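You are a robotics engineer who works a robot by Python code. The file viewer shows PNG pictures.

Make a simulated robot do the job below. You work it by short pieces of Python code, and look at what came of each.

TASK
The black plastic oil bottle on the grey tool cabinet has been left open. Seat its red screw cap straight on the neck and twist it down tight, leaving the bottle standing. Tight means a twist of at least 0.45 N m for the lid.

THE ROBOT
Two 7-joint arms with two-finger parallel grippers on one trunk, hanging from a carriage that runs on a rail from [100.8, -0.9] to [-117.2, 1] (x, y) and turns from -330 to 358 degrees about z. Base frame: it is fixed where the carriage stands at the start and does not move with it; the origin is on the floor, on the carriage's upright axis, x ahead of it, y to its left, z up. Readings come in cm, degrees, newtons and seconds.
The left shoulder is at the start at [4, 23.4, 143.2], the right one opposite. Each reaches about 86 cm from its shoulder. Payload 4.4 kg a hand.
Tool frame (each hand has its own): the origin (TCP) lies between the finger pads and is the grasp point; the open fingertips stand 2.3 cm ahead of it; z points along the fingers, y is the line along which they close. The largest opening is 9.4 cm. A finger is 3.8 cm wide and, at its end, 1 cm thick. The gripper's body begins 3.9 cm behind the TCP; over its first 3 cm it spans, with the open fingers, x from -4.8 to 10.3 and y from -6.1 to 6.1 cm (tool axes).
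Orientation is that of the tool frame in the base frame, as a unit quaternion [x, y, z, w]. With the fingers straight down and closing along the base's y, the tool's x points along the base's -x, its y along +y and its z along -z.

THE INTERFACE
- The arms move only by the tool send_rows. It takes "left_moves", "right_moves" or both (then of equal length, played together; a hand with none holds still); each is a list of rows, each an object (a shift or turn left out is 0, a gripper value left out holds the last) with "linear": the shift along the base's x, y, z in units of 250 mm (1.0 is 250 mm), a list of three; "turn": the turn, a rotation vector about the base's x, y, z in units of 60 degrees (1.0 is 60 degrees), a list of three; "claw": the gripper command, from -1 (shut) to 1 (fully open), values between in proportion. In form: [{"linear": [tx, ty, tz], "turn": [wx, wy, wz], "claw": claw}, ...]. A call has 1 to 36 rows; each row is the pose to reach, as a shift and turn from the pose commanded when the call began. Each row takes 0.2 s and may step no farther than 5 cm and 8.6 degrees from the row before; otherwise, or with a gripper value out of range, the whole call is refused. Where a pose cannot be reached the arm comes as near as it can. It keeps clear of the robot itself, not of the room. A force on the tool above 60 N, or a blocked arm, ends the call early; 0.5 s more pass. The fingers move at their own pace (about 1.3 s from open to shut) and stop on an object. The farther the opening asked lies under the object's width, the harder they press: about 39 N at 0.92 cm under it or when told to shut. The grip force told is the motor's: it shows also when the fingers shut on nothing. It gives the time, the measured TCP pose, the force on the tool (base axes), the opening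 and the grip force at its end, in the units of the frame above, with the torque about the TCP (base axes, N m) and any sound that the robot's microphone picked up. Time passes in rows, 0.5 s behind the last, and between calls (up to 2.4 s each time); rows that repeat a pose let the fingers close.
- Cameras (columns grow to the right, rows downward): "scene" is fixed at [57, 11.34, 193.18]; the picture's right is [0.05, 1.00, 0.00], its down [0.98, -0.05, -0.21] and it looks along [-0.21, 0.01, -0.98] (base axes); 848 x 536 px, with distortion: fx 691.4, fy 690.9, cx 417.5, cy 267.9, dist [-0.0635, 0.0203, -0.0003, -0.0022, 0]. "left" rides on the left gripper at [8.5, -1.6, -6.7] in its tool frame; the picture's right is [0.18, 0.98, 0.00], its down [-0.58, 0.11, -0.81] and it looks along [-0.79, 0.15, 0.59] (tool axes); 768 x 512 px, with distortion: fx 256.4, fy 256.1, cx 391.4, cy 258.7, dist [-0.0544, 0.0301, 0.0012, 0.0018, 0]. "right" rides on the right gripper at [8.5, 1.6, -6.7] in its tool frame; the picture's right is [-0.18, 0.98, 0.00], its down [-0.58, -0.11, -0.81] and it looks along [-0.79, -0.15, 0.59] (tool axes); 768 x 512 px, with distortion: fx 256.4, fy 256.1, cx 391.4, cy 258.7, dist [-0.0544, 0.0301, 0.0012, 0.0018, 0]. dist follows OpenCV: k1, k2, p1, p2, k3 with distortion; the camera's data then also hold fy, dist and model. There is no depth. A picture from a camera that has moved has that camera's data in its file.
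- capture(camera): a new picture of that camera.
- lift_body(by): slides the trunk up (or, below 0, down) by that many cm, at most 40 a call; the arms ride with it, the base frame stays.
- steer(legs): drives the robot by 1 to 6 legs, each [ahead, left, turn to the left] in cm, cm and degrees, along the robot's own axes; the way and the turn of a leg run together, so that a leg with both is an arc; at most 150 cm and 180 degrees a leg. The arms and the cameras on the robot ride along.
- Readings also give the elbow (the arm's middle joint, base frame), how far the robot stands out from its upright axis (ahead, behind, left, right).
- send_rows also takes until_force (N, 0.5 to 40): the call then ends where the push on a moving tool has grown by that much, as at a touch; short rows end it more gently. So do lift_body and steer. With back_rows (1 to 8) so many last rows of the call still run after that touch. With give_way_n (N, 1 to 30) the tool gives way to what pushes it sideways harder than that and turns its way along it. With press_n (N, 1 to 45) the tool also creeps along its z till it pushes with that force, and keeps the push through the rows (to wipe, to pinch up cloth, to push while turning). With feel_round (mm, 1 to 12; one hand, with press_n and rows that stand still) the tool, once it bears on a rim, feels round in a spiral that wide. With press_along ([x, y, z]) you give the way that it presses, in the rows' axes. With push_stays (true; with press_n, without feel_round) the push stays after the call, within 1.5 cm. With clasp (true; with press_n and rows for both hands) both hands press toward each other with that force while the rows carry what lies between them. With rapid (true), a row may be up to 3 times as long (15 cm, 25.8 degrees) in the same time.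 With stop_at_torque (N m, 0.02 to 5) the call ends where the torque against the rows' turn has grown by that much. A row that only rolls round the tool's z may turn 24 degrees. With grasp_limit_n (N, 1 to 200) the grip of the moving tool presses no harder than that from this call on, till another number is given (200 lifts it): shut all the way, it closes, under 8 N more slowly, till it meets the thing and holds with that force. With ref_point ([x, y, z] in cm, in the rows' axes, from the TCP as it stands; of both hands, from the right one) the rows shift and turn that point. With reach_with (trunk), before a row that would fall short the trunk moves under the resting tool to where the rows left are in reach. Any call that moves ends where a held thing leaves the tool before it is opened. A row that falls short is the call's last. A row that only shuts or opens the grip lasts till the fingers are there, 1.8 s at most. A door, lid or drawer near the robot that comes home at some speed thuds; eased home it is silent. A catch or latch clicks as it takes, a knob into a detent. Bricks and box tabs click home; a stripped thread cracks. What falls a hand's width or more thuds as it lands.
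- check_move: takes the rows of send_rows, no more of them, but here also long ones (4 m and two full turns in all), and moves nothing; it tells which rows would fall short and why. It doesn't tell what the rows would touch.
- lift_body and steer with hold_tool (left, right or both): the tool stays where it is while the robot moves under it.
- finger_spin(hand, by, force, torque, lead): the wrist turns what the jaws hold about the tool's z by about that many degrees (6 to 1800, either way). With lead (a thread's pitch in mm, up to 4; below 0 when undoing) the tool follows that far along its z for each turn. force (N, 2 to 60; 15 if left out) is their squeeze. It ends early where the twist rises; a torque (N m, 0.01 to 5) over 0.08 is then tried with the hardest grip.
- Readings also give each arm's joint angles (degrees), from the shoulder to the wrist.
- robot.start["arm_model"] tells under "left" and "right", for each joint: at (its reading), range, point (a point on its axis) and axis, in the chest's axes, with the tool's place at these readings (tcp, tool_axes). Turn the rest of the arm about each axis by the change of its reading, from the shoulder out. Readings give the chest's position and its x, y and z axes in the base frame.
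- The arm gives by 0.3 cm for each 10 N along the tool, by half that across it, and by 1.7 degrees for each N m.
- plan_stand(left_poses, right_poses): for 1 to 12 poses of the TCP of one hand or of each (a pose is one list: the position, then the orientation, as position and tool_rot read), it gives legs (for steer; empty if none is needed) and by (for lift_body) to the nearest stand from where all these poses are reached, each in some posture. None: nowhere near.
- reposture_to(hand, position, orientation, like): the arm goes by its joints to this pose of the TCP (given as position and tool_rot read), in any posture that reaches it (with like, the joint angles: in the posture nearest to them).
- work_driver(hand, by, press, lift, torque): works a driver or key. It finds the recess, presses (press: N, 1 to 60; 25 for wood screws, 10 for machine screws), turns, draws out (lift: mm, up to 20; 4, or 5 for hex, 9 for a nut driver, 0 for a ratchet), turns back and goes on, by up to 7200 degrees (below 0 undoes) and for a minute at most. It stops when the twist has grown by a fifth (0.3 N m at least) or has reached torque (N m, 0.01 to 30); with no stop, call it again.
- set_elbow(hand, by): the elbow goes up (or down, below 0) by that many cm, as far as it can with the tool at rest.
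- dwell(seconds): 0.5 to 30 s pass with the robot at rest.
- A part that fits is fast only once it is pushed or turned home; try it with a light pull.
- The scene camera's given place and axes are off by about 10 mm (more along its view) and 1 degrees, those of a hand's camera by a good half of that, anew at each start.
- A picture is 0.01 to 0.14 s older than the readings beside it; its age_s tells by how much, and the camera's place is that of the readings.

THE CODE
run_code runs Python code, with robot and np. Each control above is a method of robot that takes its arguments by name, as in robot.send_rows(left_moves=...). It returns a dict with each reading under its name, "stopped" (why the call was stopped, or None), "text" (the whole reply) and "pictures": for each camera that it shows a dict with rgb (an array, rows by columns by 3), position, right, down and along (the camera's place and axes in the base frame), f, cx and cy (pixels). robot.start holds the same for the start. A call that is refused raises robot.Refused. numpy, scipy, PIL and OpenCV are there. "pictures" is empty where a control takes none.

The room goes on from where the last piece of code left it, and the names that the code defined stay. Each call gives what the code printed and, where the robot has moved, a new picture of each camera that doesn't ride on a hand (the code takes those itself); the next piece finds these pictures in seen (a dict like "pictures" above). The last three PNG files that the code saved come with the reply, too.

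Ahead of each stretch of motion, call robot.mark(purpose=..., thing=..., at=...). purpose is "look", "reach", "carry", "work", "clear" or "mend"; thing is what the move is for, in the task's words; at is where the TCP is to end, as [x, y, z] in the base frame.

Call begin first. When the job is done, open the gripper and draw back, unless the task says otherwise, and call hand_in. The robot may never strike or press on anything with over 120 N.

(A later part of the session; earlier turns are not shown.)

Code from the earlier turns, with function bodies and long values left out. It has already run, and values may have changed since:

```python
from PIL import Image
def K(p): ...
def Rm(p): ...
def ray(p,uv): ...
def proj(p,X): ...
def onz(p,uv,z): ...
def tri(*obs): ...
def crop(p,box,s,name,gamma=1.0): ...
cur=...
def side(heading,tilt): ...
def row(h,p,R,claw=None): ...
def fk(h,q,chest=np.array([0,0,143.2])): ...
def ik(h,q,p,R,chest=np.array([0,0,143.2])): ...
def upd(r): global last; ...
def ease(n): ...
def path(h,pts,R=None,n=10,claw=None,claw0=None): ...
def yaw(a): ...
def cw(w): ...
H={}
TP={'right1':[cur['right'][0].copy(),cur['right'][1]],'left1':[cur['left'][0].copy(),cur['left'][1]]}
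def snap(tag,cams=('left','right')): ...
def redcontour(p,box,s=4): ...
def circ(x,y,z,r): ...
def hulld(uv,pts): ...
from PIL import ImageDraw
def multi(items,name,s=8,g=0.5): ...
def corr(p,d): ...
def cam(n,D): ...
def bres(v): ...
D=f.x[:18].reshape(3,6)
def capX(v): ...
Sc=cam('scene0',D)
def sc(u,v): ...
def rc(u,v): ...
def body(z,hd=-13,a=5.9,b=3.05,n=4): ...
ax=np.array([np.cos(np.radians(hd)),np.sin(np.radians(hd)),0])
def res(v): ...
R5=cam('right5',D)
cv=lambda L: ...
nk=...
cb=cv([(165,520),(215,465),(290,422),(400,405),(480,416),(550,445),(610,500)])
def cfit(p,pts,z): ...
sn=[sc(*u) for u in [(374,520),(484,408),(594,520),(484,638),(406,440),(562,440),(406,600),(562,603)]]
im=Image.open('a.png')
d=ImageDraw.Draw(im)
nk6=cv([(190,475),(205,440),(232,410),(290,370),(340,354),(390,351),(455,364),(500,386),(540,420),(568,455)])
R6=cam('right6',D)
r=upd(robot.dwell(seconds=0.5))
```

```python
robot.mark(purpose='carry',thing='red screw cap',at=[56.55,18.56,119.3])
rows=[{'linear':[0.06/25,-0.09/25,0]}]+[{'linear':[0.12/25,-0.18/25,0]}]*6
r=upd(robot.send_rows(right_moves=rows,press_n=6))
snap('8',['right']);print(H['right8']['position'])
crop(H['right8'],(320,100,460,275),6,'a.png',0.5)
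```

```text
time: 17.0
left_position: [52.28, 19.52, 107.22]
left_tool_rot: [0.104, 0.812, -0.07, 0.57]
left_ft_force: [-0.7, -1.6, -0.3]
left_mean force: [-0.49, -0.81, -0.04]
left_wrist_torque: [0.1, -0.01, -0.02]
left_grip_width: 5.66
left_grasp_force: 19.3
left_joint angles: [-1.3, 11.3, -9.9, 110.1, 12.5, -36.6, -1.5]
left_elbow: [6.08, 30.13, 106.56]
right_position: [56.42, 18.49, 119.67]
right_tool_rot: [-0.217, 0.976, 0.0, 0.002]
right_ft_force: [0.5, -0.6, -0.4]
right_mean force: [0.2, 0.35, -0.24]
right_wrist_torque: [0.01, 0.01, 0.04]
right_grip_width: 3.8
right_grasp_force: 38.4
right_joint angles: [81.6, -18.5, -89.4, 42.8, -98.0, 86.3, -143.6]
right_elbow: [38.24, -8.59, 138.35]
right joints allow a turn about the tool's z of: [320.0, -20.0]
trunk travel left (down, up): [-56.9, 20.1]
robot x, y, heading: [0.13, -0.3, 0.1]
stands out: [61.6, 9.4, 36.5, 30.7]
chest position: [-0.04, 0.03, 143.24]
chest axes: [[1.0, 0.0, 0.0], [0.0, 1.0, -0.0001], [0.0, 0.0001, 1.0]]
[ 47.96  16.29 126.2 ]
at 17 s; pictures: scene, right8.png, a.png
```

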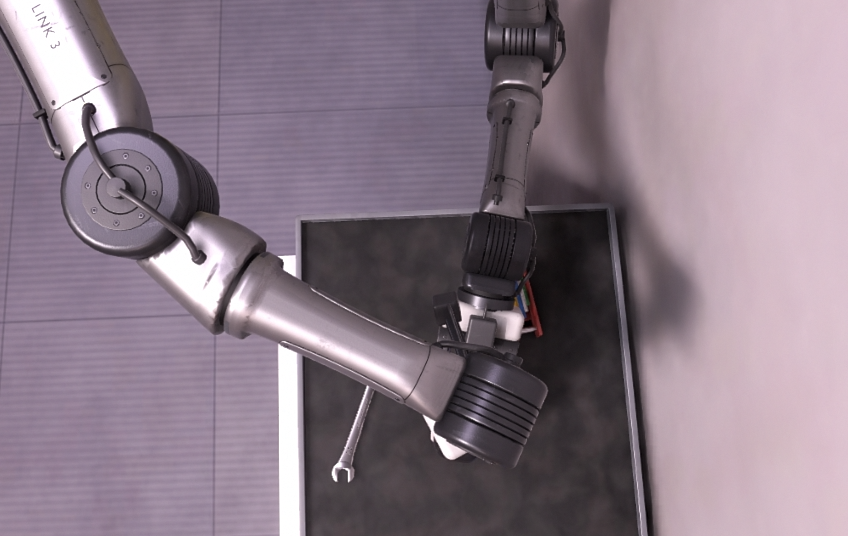

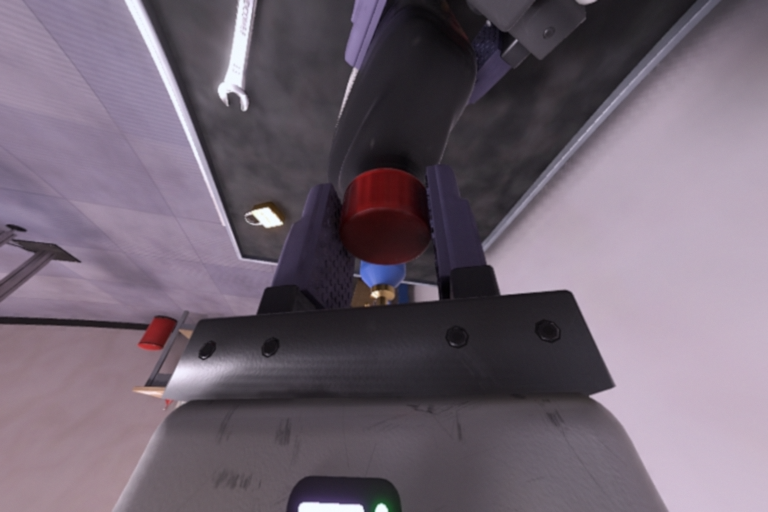

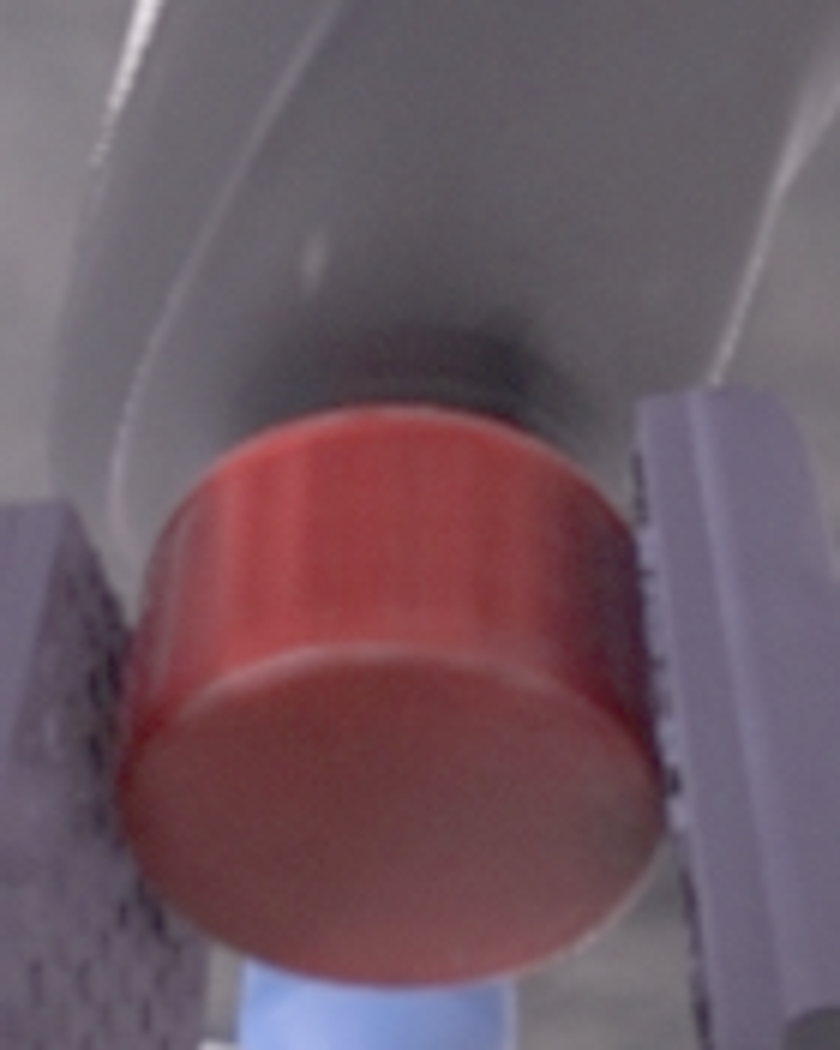

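```python
r=upd(robot.send_rows(right_moves=[{'linear':[0,0,0]}]*5,press_n=8))
snap('9',['right']);print(H['right9']['position'])
crop(H['right9'],(320,100,460,275),6,'a.png',0.5)
```

```text
time: 18.3
left_position: [52.29, 19.53, 107.19]
left_tool_rot: [0.105, 0.813, -0.072, 0.568]
left_ft_force: [-1.7, -1.0, 0.3]
left_mean force: [-0.89, -1.26, 0.23]
left_wrist_torque: [-0.13, 0.01, -0.07]
left_grip_width: 5.65
left_grasp_force: 23.8
left_joint angles: [-1.3, 11.3, -9.9, 110.1, 12.7, -36.6, -1.4]
left_elbow: [6.22, 30.27, 106.43]
right_position: [56.44, 18.61, 119.01]
right_tool_rot: [-0.217, 0.976, 0.002, 0.001]
right_ft_force: [-0.4, 0.9, 6.6]
right_mean force: [-0.43, 0.24, 5.93]
right_wrist_torque: [-0.01, 0.15, -0.06]
right_grip_width: 3.8
right_grasp_force: 39.2
right_joint angles: [81.2, -18.7, -89.6, 42.1, -98.0, 85.9, -143.9]
right_elbow: [38.1, -8.4, 137.97]
right joints allow a turn about the tool's z of: [320.0, -20.0]
trunk travel left (down, up): [-56.9, 20.1]
robot x, y, heading: [0.13, -0.3, 0.1]
stands out: [61.7, 9.4, 36.6, 30.7]
chest position: [-0.02, 0.05, 143.24]
chest axes: [[1.0, 0.0001, 0.0002], [-0.0001, 1.0, 0.0001], [-0.0002, -0.0001, 1.0]]
[ 48.06  16.29 125.87]
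at 18 s; pictures: scene, right9.png, a.png
```

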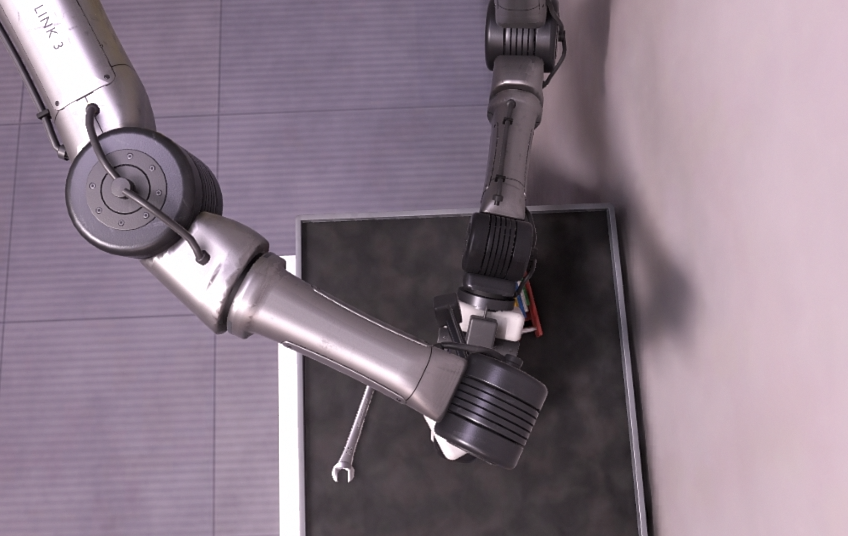

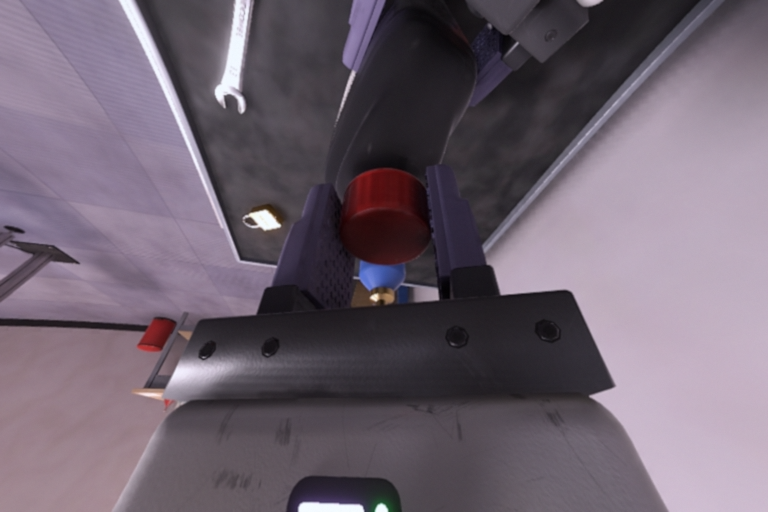

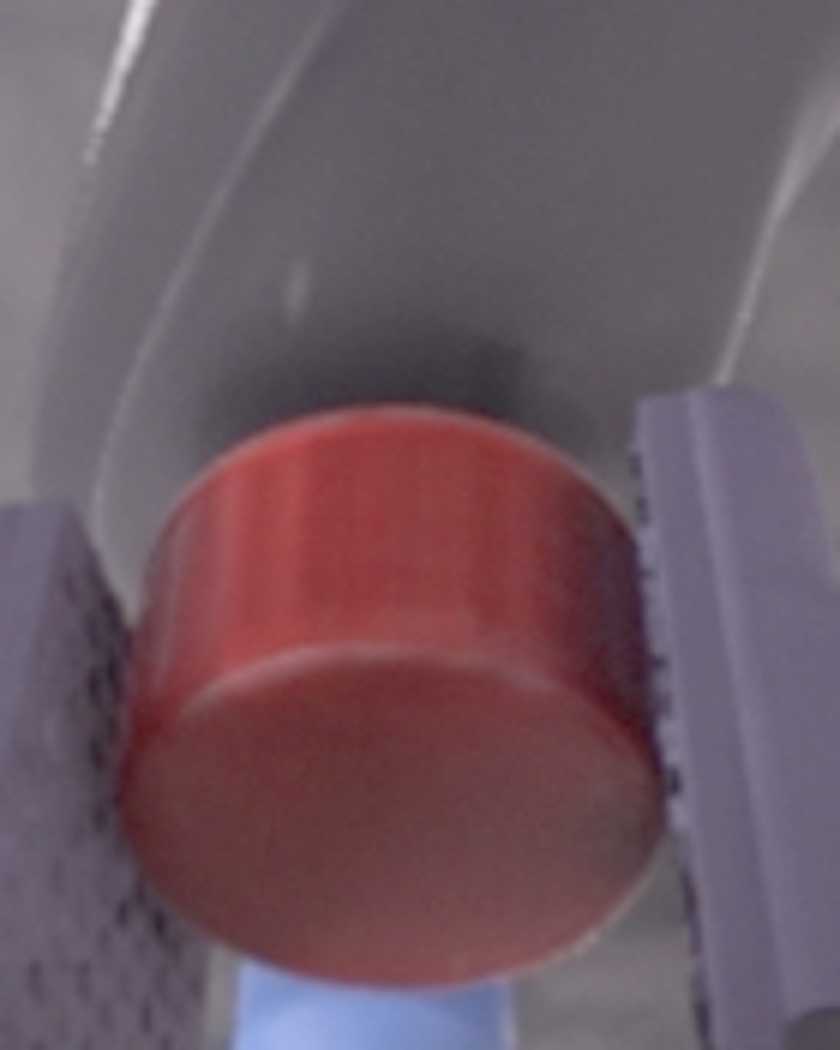

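```python
rows=[{'turn':[0,0,-a/60]} for a in np.r_[4,np.arange(12,301,9)]]
ck=robot.check_move(right_moves=rows);print(len(rows),ck['text'])
if 'every row' in ck['text']:
    robot.mark(purpose='work',thing='red screw cap',at=[56.44,18.55,118.8])
    r=upd(robot.send_rows(right_moves=rows,press_n=6,stop_at_torque=0.3))
    snap('10')
```

```text
34 every row is in reach
time: 24.9
left_position: [52.39, 19.54, 107.15]
left_tool_rot: [0.102, 0.813, -0.07, 0.569]
left_ft_force: [-0.1, -1.0, -1.1]
left_wrist_torque: [0.04, -0.02, 0.37]
left_grip_width: 5.65
left_grasp_force: 23.1
left_joint angles: [-1.3, 11.0, -9.7, 110.0, 12.3, -36.5, -1.4]
left_elbow: [5.99, 29.88, 106.28]
right_position: [56.34, 18.65, 118.82]
right_tool_rot: [0.913, -0.409, -0.001, 0.001]
right_ft_force: [-0.1, 1.7, 1.5]
right_wrist_torque: [0.04, -0.04, -0.37]
right_grip_width: 3.8
right_grasp_force: 38.8
right_joint angles: [78.6, -19.2, -84.0, 41.6, -104.4, 88.4, 108.7]
right_elbow: [37.76, -8.34, 136.83]
right joints allow a turn about the tool's z of: [60.0, -280.0]
trunk travel left (down, up): [-57.0, 20.0]
robot x, y, heading: [0.13, -0.3, 0.1]
stands out: [63.2, 9.4, 36.3, 30.7]
chest position: [-0.04, 0.04, 143.23]
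chest axes: [[1.0, -0.0001, 0.0], [0.0001, 1.0, 0.0], [0.0, 0.0, 1.0]]
stopped in row 31 (right hand): the torque grew by the amount asked; the commanded pose is now the measured one
at 25 s; pictures: scene, left10.png, right10.png
```

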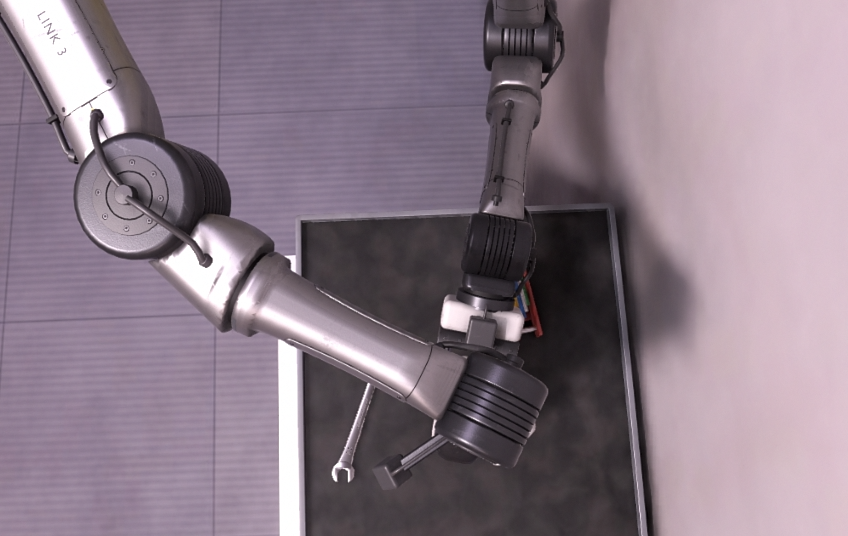

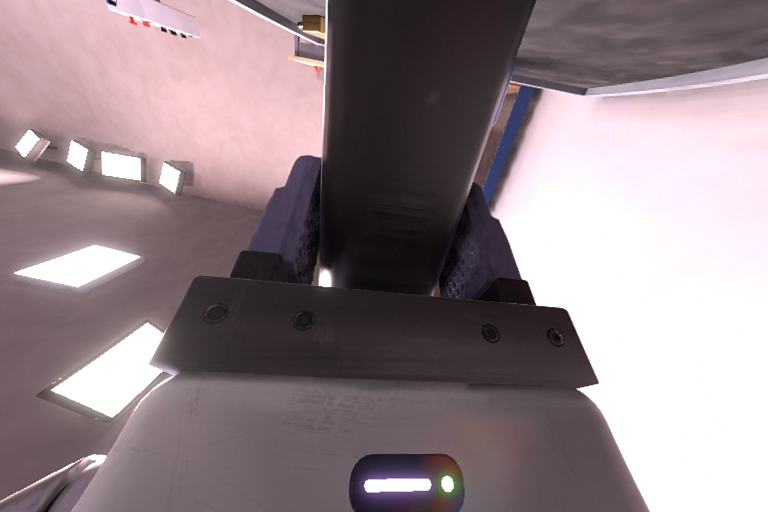

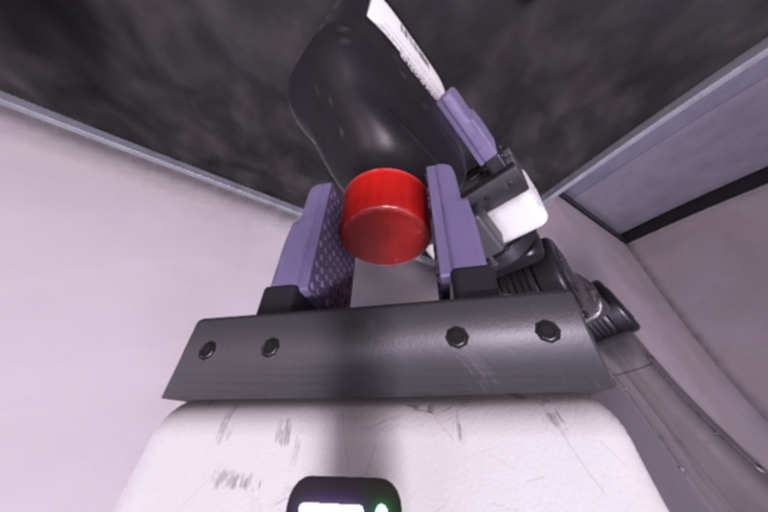

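```python
def hy(): 
    m=cur['right'][1].as_matrix();return np.degrees(np.arctan2(-m[1,0],-m[0,0]))
print(hy())
r=upd(robot.send_rows(right_moves=[{'turn':[0,0,-a/60]} for a in (1.5,3,4.5,6)],stop_at_torque=1.0))
print(hy())
```

```text
131.7376733627604
time: 25.9
left_position: [52.4, 19.55, 107.15]
left_tool_rot: [0.113, 0.811, -0.078, 0.569]
left_ft_force: [0.1, 0.3, 0.7]
left_wrist_torque: [0.02, -0.04, -0.55]
left_grip_width: 5.65
left_grasp_force: 23.7
left_joint angles: [-0.9, 12.8, -10.6, 109.7, 14.6, -36.0, -1.8]
left_elbow: [6.54, 31.19, 106.47]
right_position: [56.4, 18.51, 118.77]
right_tool_rot: [0.894, -0.447, 0.0, 0.0]
right_ft_force: [0.3, 0.0, -0.4]
right_wrist_torque: [0.01, -0.02, 0.56]
right_grip_width: 3.8
right_grasp_force: 38.8
right_joint angles: [78.5, -18.9, -83.9, 42.1, -104.6, 88.5, 113.9]
right_elbow: [37.68, -8.55, 136.55]
right joints allow a turn about the tool's z of: [60.0, -280.0]
trunk travel left (down, up): [-57.0, 20.0]
robot x, y, heading: [0.13, -0.3, 0.1]
stands out: [62.4, 9.4, 37.6, 30.7]
chest position: [-0.03, 0.04, 143.24]
chest axes: [[1.0, 0.0, 0.0001], [0.0, 1.0, 0.0], [-0.0001, 0.0, 1.0]]
126.86989764584402
at 26 s; pictures: scene
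```

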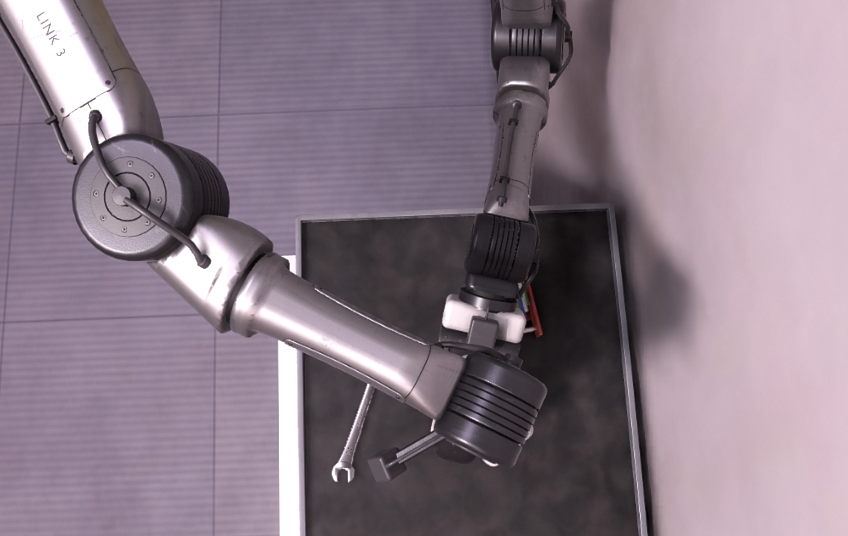

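```python
r=upd(robot.send_rows(right_moves=[{'turn':[0,0,-a/60]} for a in (1,2)]))
print(hy());snap('11',['right'])
```

```text
time: 26.7
left_position: [52.37, 19.54, 107.15]
left_tool_rot: [0.114, 0.811, -0.078, 0.568]
left_ft_force: [-0.7, 0.6, 0.2]
left_wrist_torque: [-0.04, -0.05, -0.64]
left_grip_width: 5.65
left_grasp_force: 23.2
left_joint angles: [-0.9, 12.9, -10.7, 109.8, 14.7, -36.0, -1.9]
left_elbow: [6.73, 31.39, 106.52]
right_position: [56.37, 18.49, 118.76]
right_tool_rot: [0.884, -0.467, 0.0, 0.0]
right_ft_force: [1.7, 0.0, -0.4]
right_wrist_torque: [-0.03, 0.05, 0.67]
right_grip_width: 3.8
right_grasp_force: 38.7
right_joint angles: [78.4, -18.8, -83.8, 42.3, -104.7, 88.6, 116.3]
right_elbow: [37.65, -8.37, 136.76]
right joints allow a turn about the tool's z of: [60.0, -280.0]
trunk travel left (down, up): [-57.0, 20.0]
robot x, y, heading: [0.13, -0.3, 0.1]
stands out: [61.9, 9.4, 37.7, 30.7]
chest position: [-0.03, 0.05, 143.24]
chest axes: [[1.0, 0.0, 0.0001], [0.0, 1.0, 0.0001], [-0.0001, -0.0001, 1.0]]
124.30675563432527
at 27 s; pictures: scene, right11.png
```

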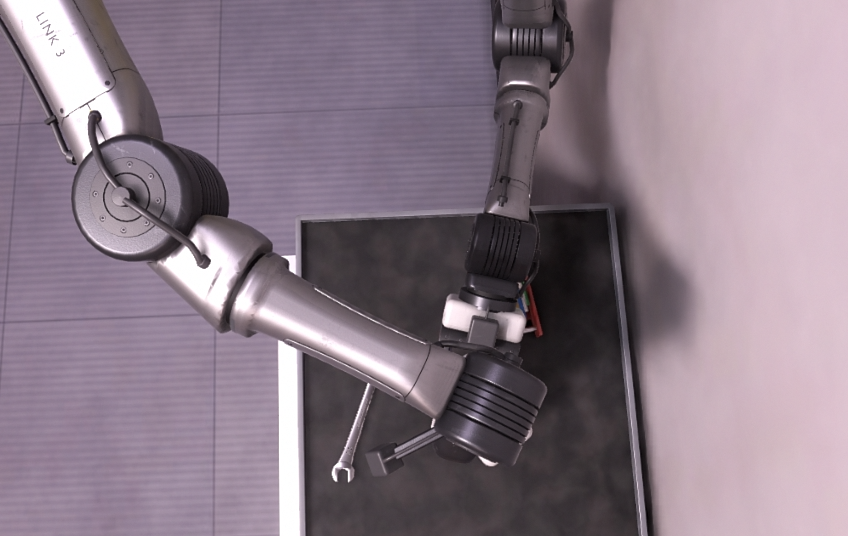

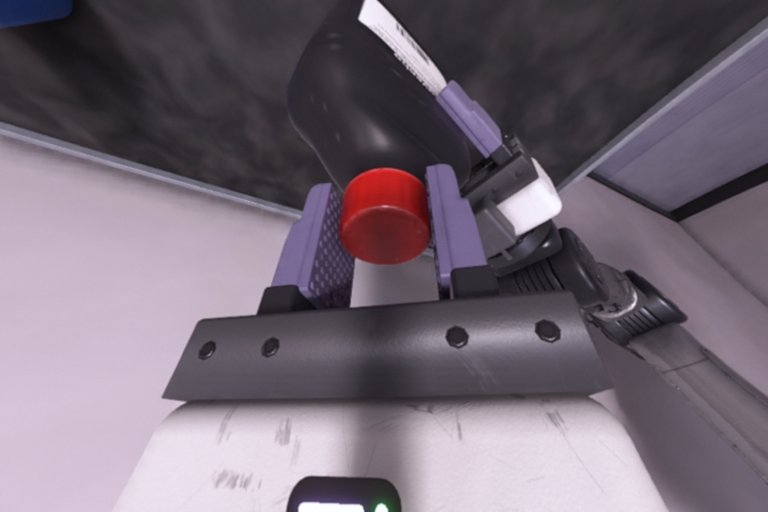

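```python
robot.mark(purpose='clear',thing='red screw cap',at=[54,8,129])
rr=[{'claw':cw(7.5)}]+path('right',[[56.37,18.49,126],[56,17,129],[54,8,129]],None,8)
lr=[{}]+[{'claw':1.0}]*8
r=upd(robot.send_rows(right_moves=rr,left_moves=lr))
if r['stopped'] is None and r['left_grip_width']>8:
    robot.mark(purpose='clear',thing='black plastic oil bottle',at=(cur['left'][0]-12*ax+[0,0,2]).tolist())
    r=upd(robot.send_rows(left_moves=path('left',[cur['left'][0]-12*ax+[0,0,2]],None,6)))
snap('12')
crop(H['left12'],(300,170,420,290),8,'a.png',0.7)
```

```text
time: 29.6
left_position: [52.35, 19.49, 107.15]
left_tool_rot: [0.107, 0.812, -0.074, 0.568]
left_ft_force: [0.4, 0.0, 0.7]
left_wrist_torque: [0.03, -0.02, 0.0]
left_grip_width: 9.39
left_grasp_force: 0.0
left_joint angles: [-1.1, 11.8, -10.1, 109.9, 13.3, -36.3, -1.6]
left_elbow: [6.45, 30.46, 106.53]
right_position: [54.04, 8.05, 128.9]
right_tool_rot: [0.884, -0.467, 0.0, 0.0]
right_ft_force: [0.1, 0.8, 0.1]
right_wrist_torque: [0.0, 0.03, 0.0]
right_grip_width: 7.55
right_grasp_force: 0.1
right_joint angles: [84.3, 2.1, -78.4, 75.9, -98.4, 99.5, 128.2]
right_elbow: [41.45, -21.96, 140.12]
left joints allow a turn about the tool's z of: [310.0, -70.0]
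right joints allow a turn about the tool's z of: [50.0, -300.0]
trunk travel left (down, up): [-57.0, 20.0]
robot x, y, heading: [0.13, -0.3, 0.1]
stands out: [59.6, 9.4, 36.9, 29.7]
chest position: [-0.04, 0.05, 143.24]
chest axes: [[1.0, 0.0001, 0.0], [-0.0001, 1.0, 0.0002], [0.0, -0.0002, 1.0]]
time: 31.3
left_position: [40.75, 22.38, 109.01]
left_tool_rot: [0.106, 0.813, -0.073, 0.569]
left_ft_force: [0.3, 0.2, 0.1]
left_wrist_torque: [-0.01, 0.0, -0.02]
left_grip_width: 9.39
left_grasp_force: 0.0
left_joint angles: [-19.6, 16.6, -5.5, 128.5, 13.9, -36.3, 0.3]
left_elbow: [-5.11, 33.95, 108.16]
right_position: [54.07, 8.01, 128.96]
right_tool_rot: [0.884, -0.467, 0.0, 0.0]
right_ft_force: [-0.1, -0.4, -0.3]
right_wrist_torque: [0.04, -0.05, 0.03]
right_grip_width: 7.55
right_grasp_force: 0.1
right_joint angles: [84.3, 2.1, -78.5, 75.9, -98.4, 99.6, 128.1]
right_elbow: [41.45, -21.96, 140.12]
left joints allow a turn about the tool's z of: [270.0, -80.0]
trunk travel left (down, up): [-57.0, 20.0]
robot x, y, heading: [0.13, -0.3, 0.1]
stands out: [59.6, 12.3, 40.4, 29.7]
chest position: [-0.02, 0.04, 143.24]
chest axes: [[1.0, 0.0, 0.0002], [0.0, 1.0, 0.0], [-0.0002, 0.0, 1.0]]
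at 31 s; pictures: scene, left12.png, right12.png, a.png
```

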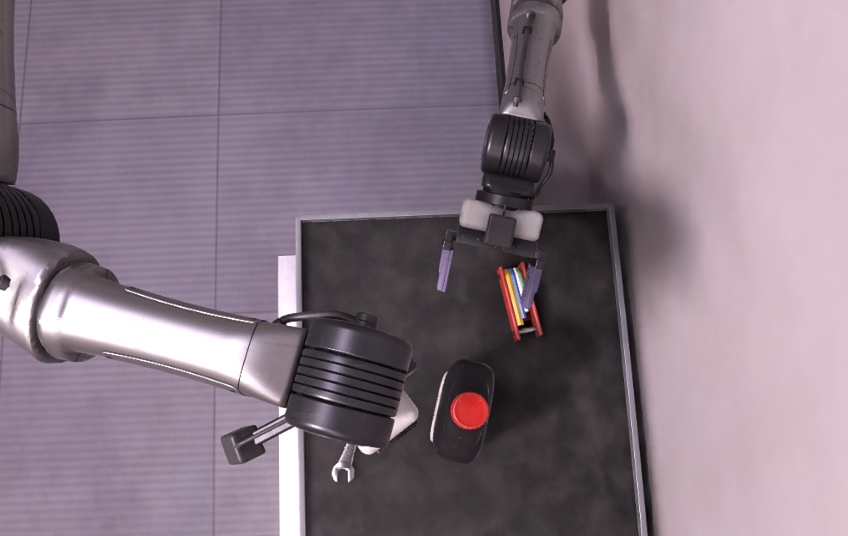

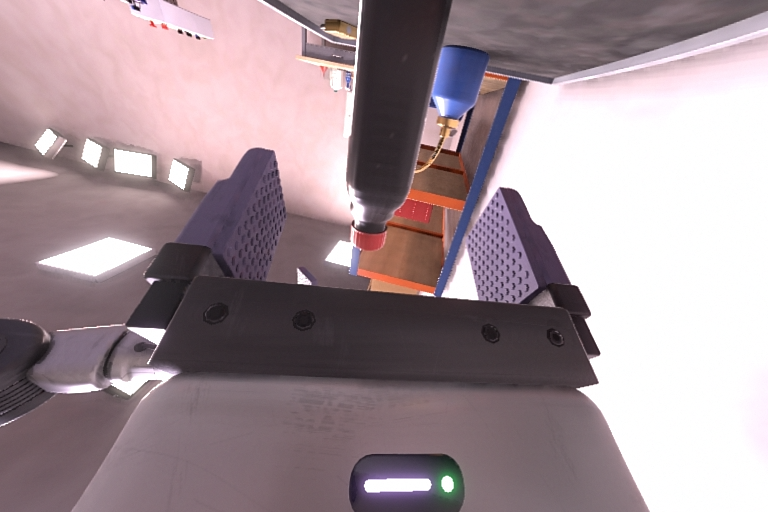

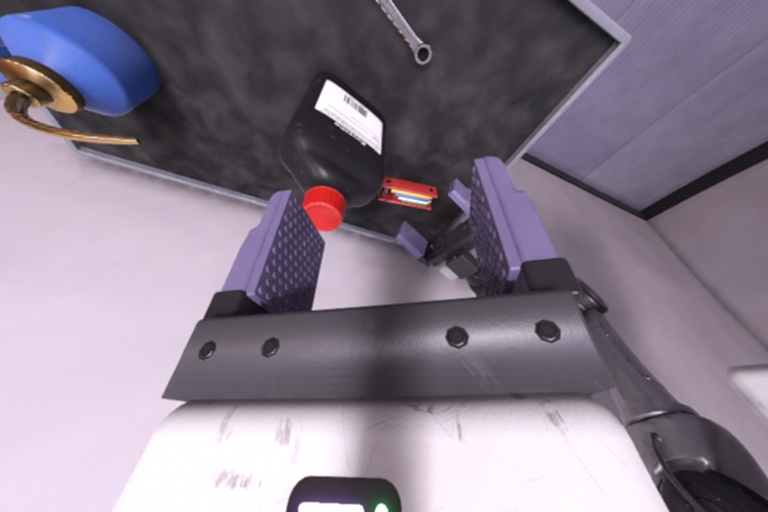

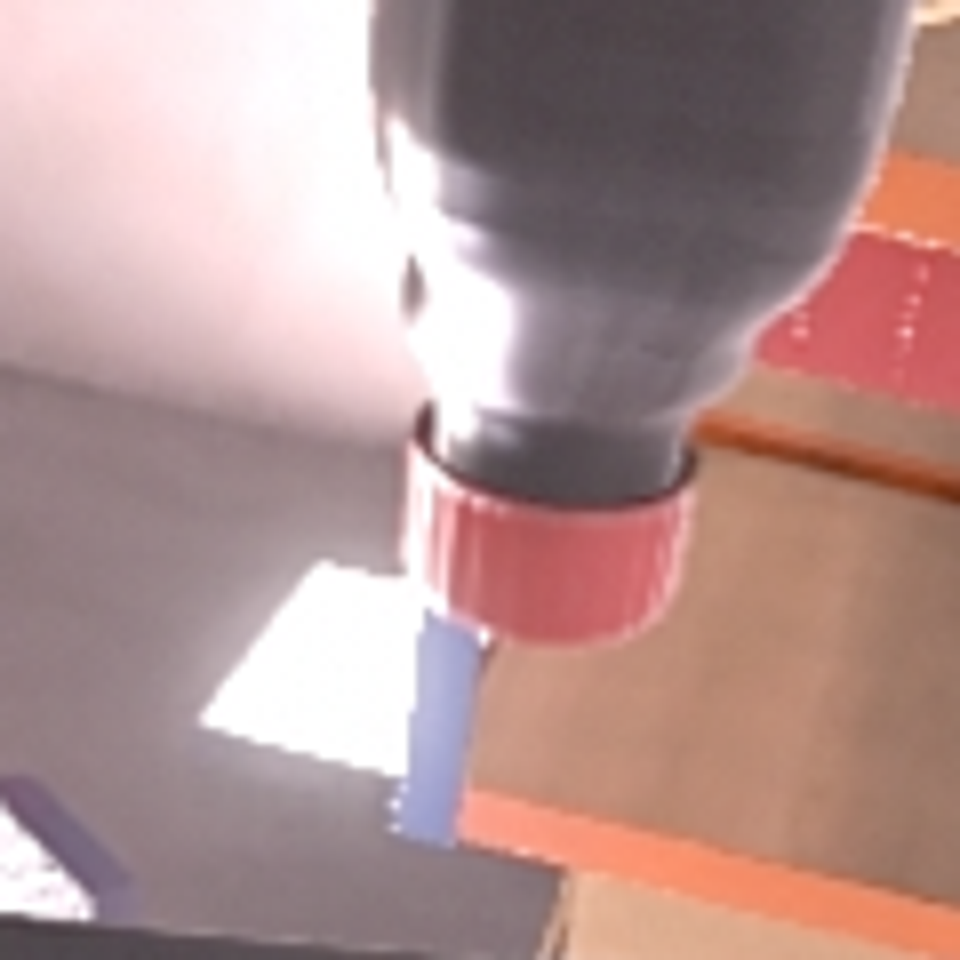

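Request:
hand_in()

```text
Handed in.
```

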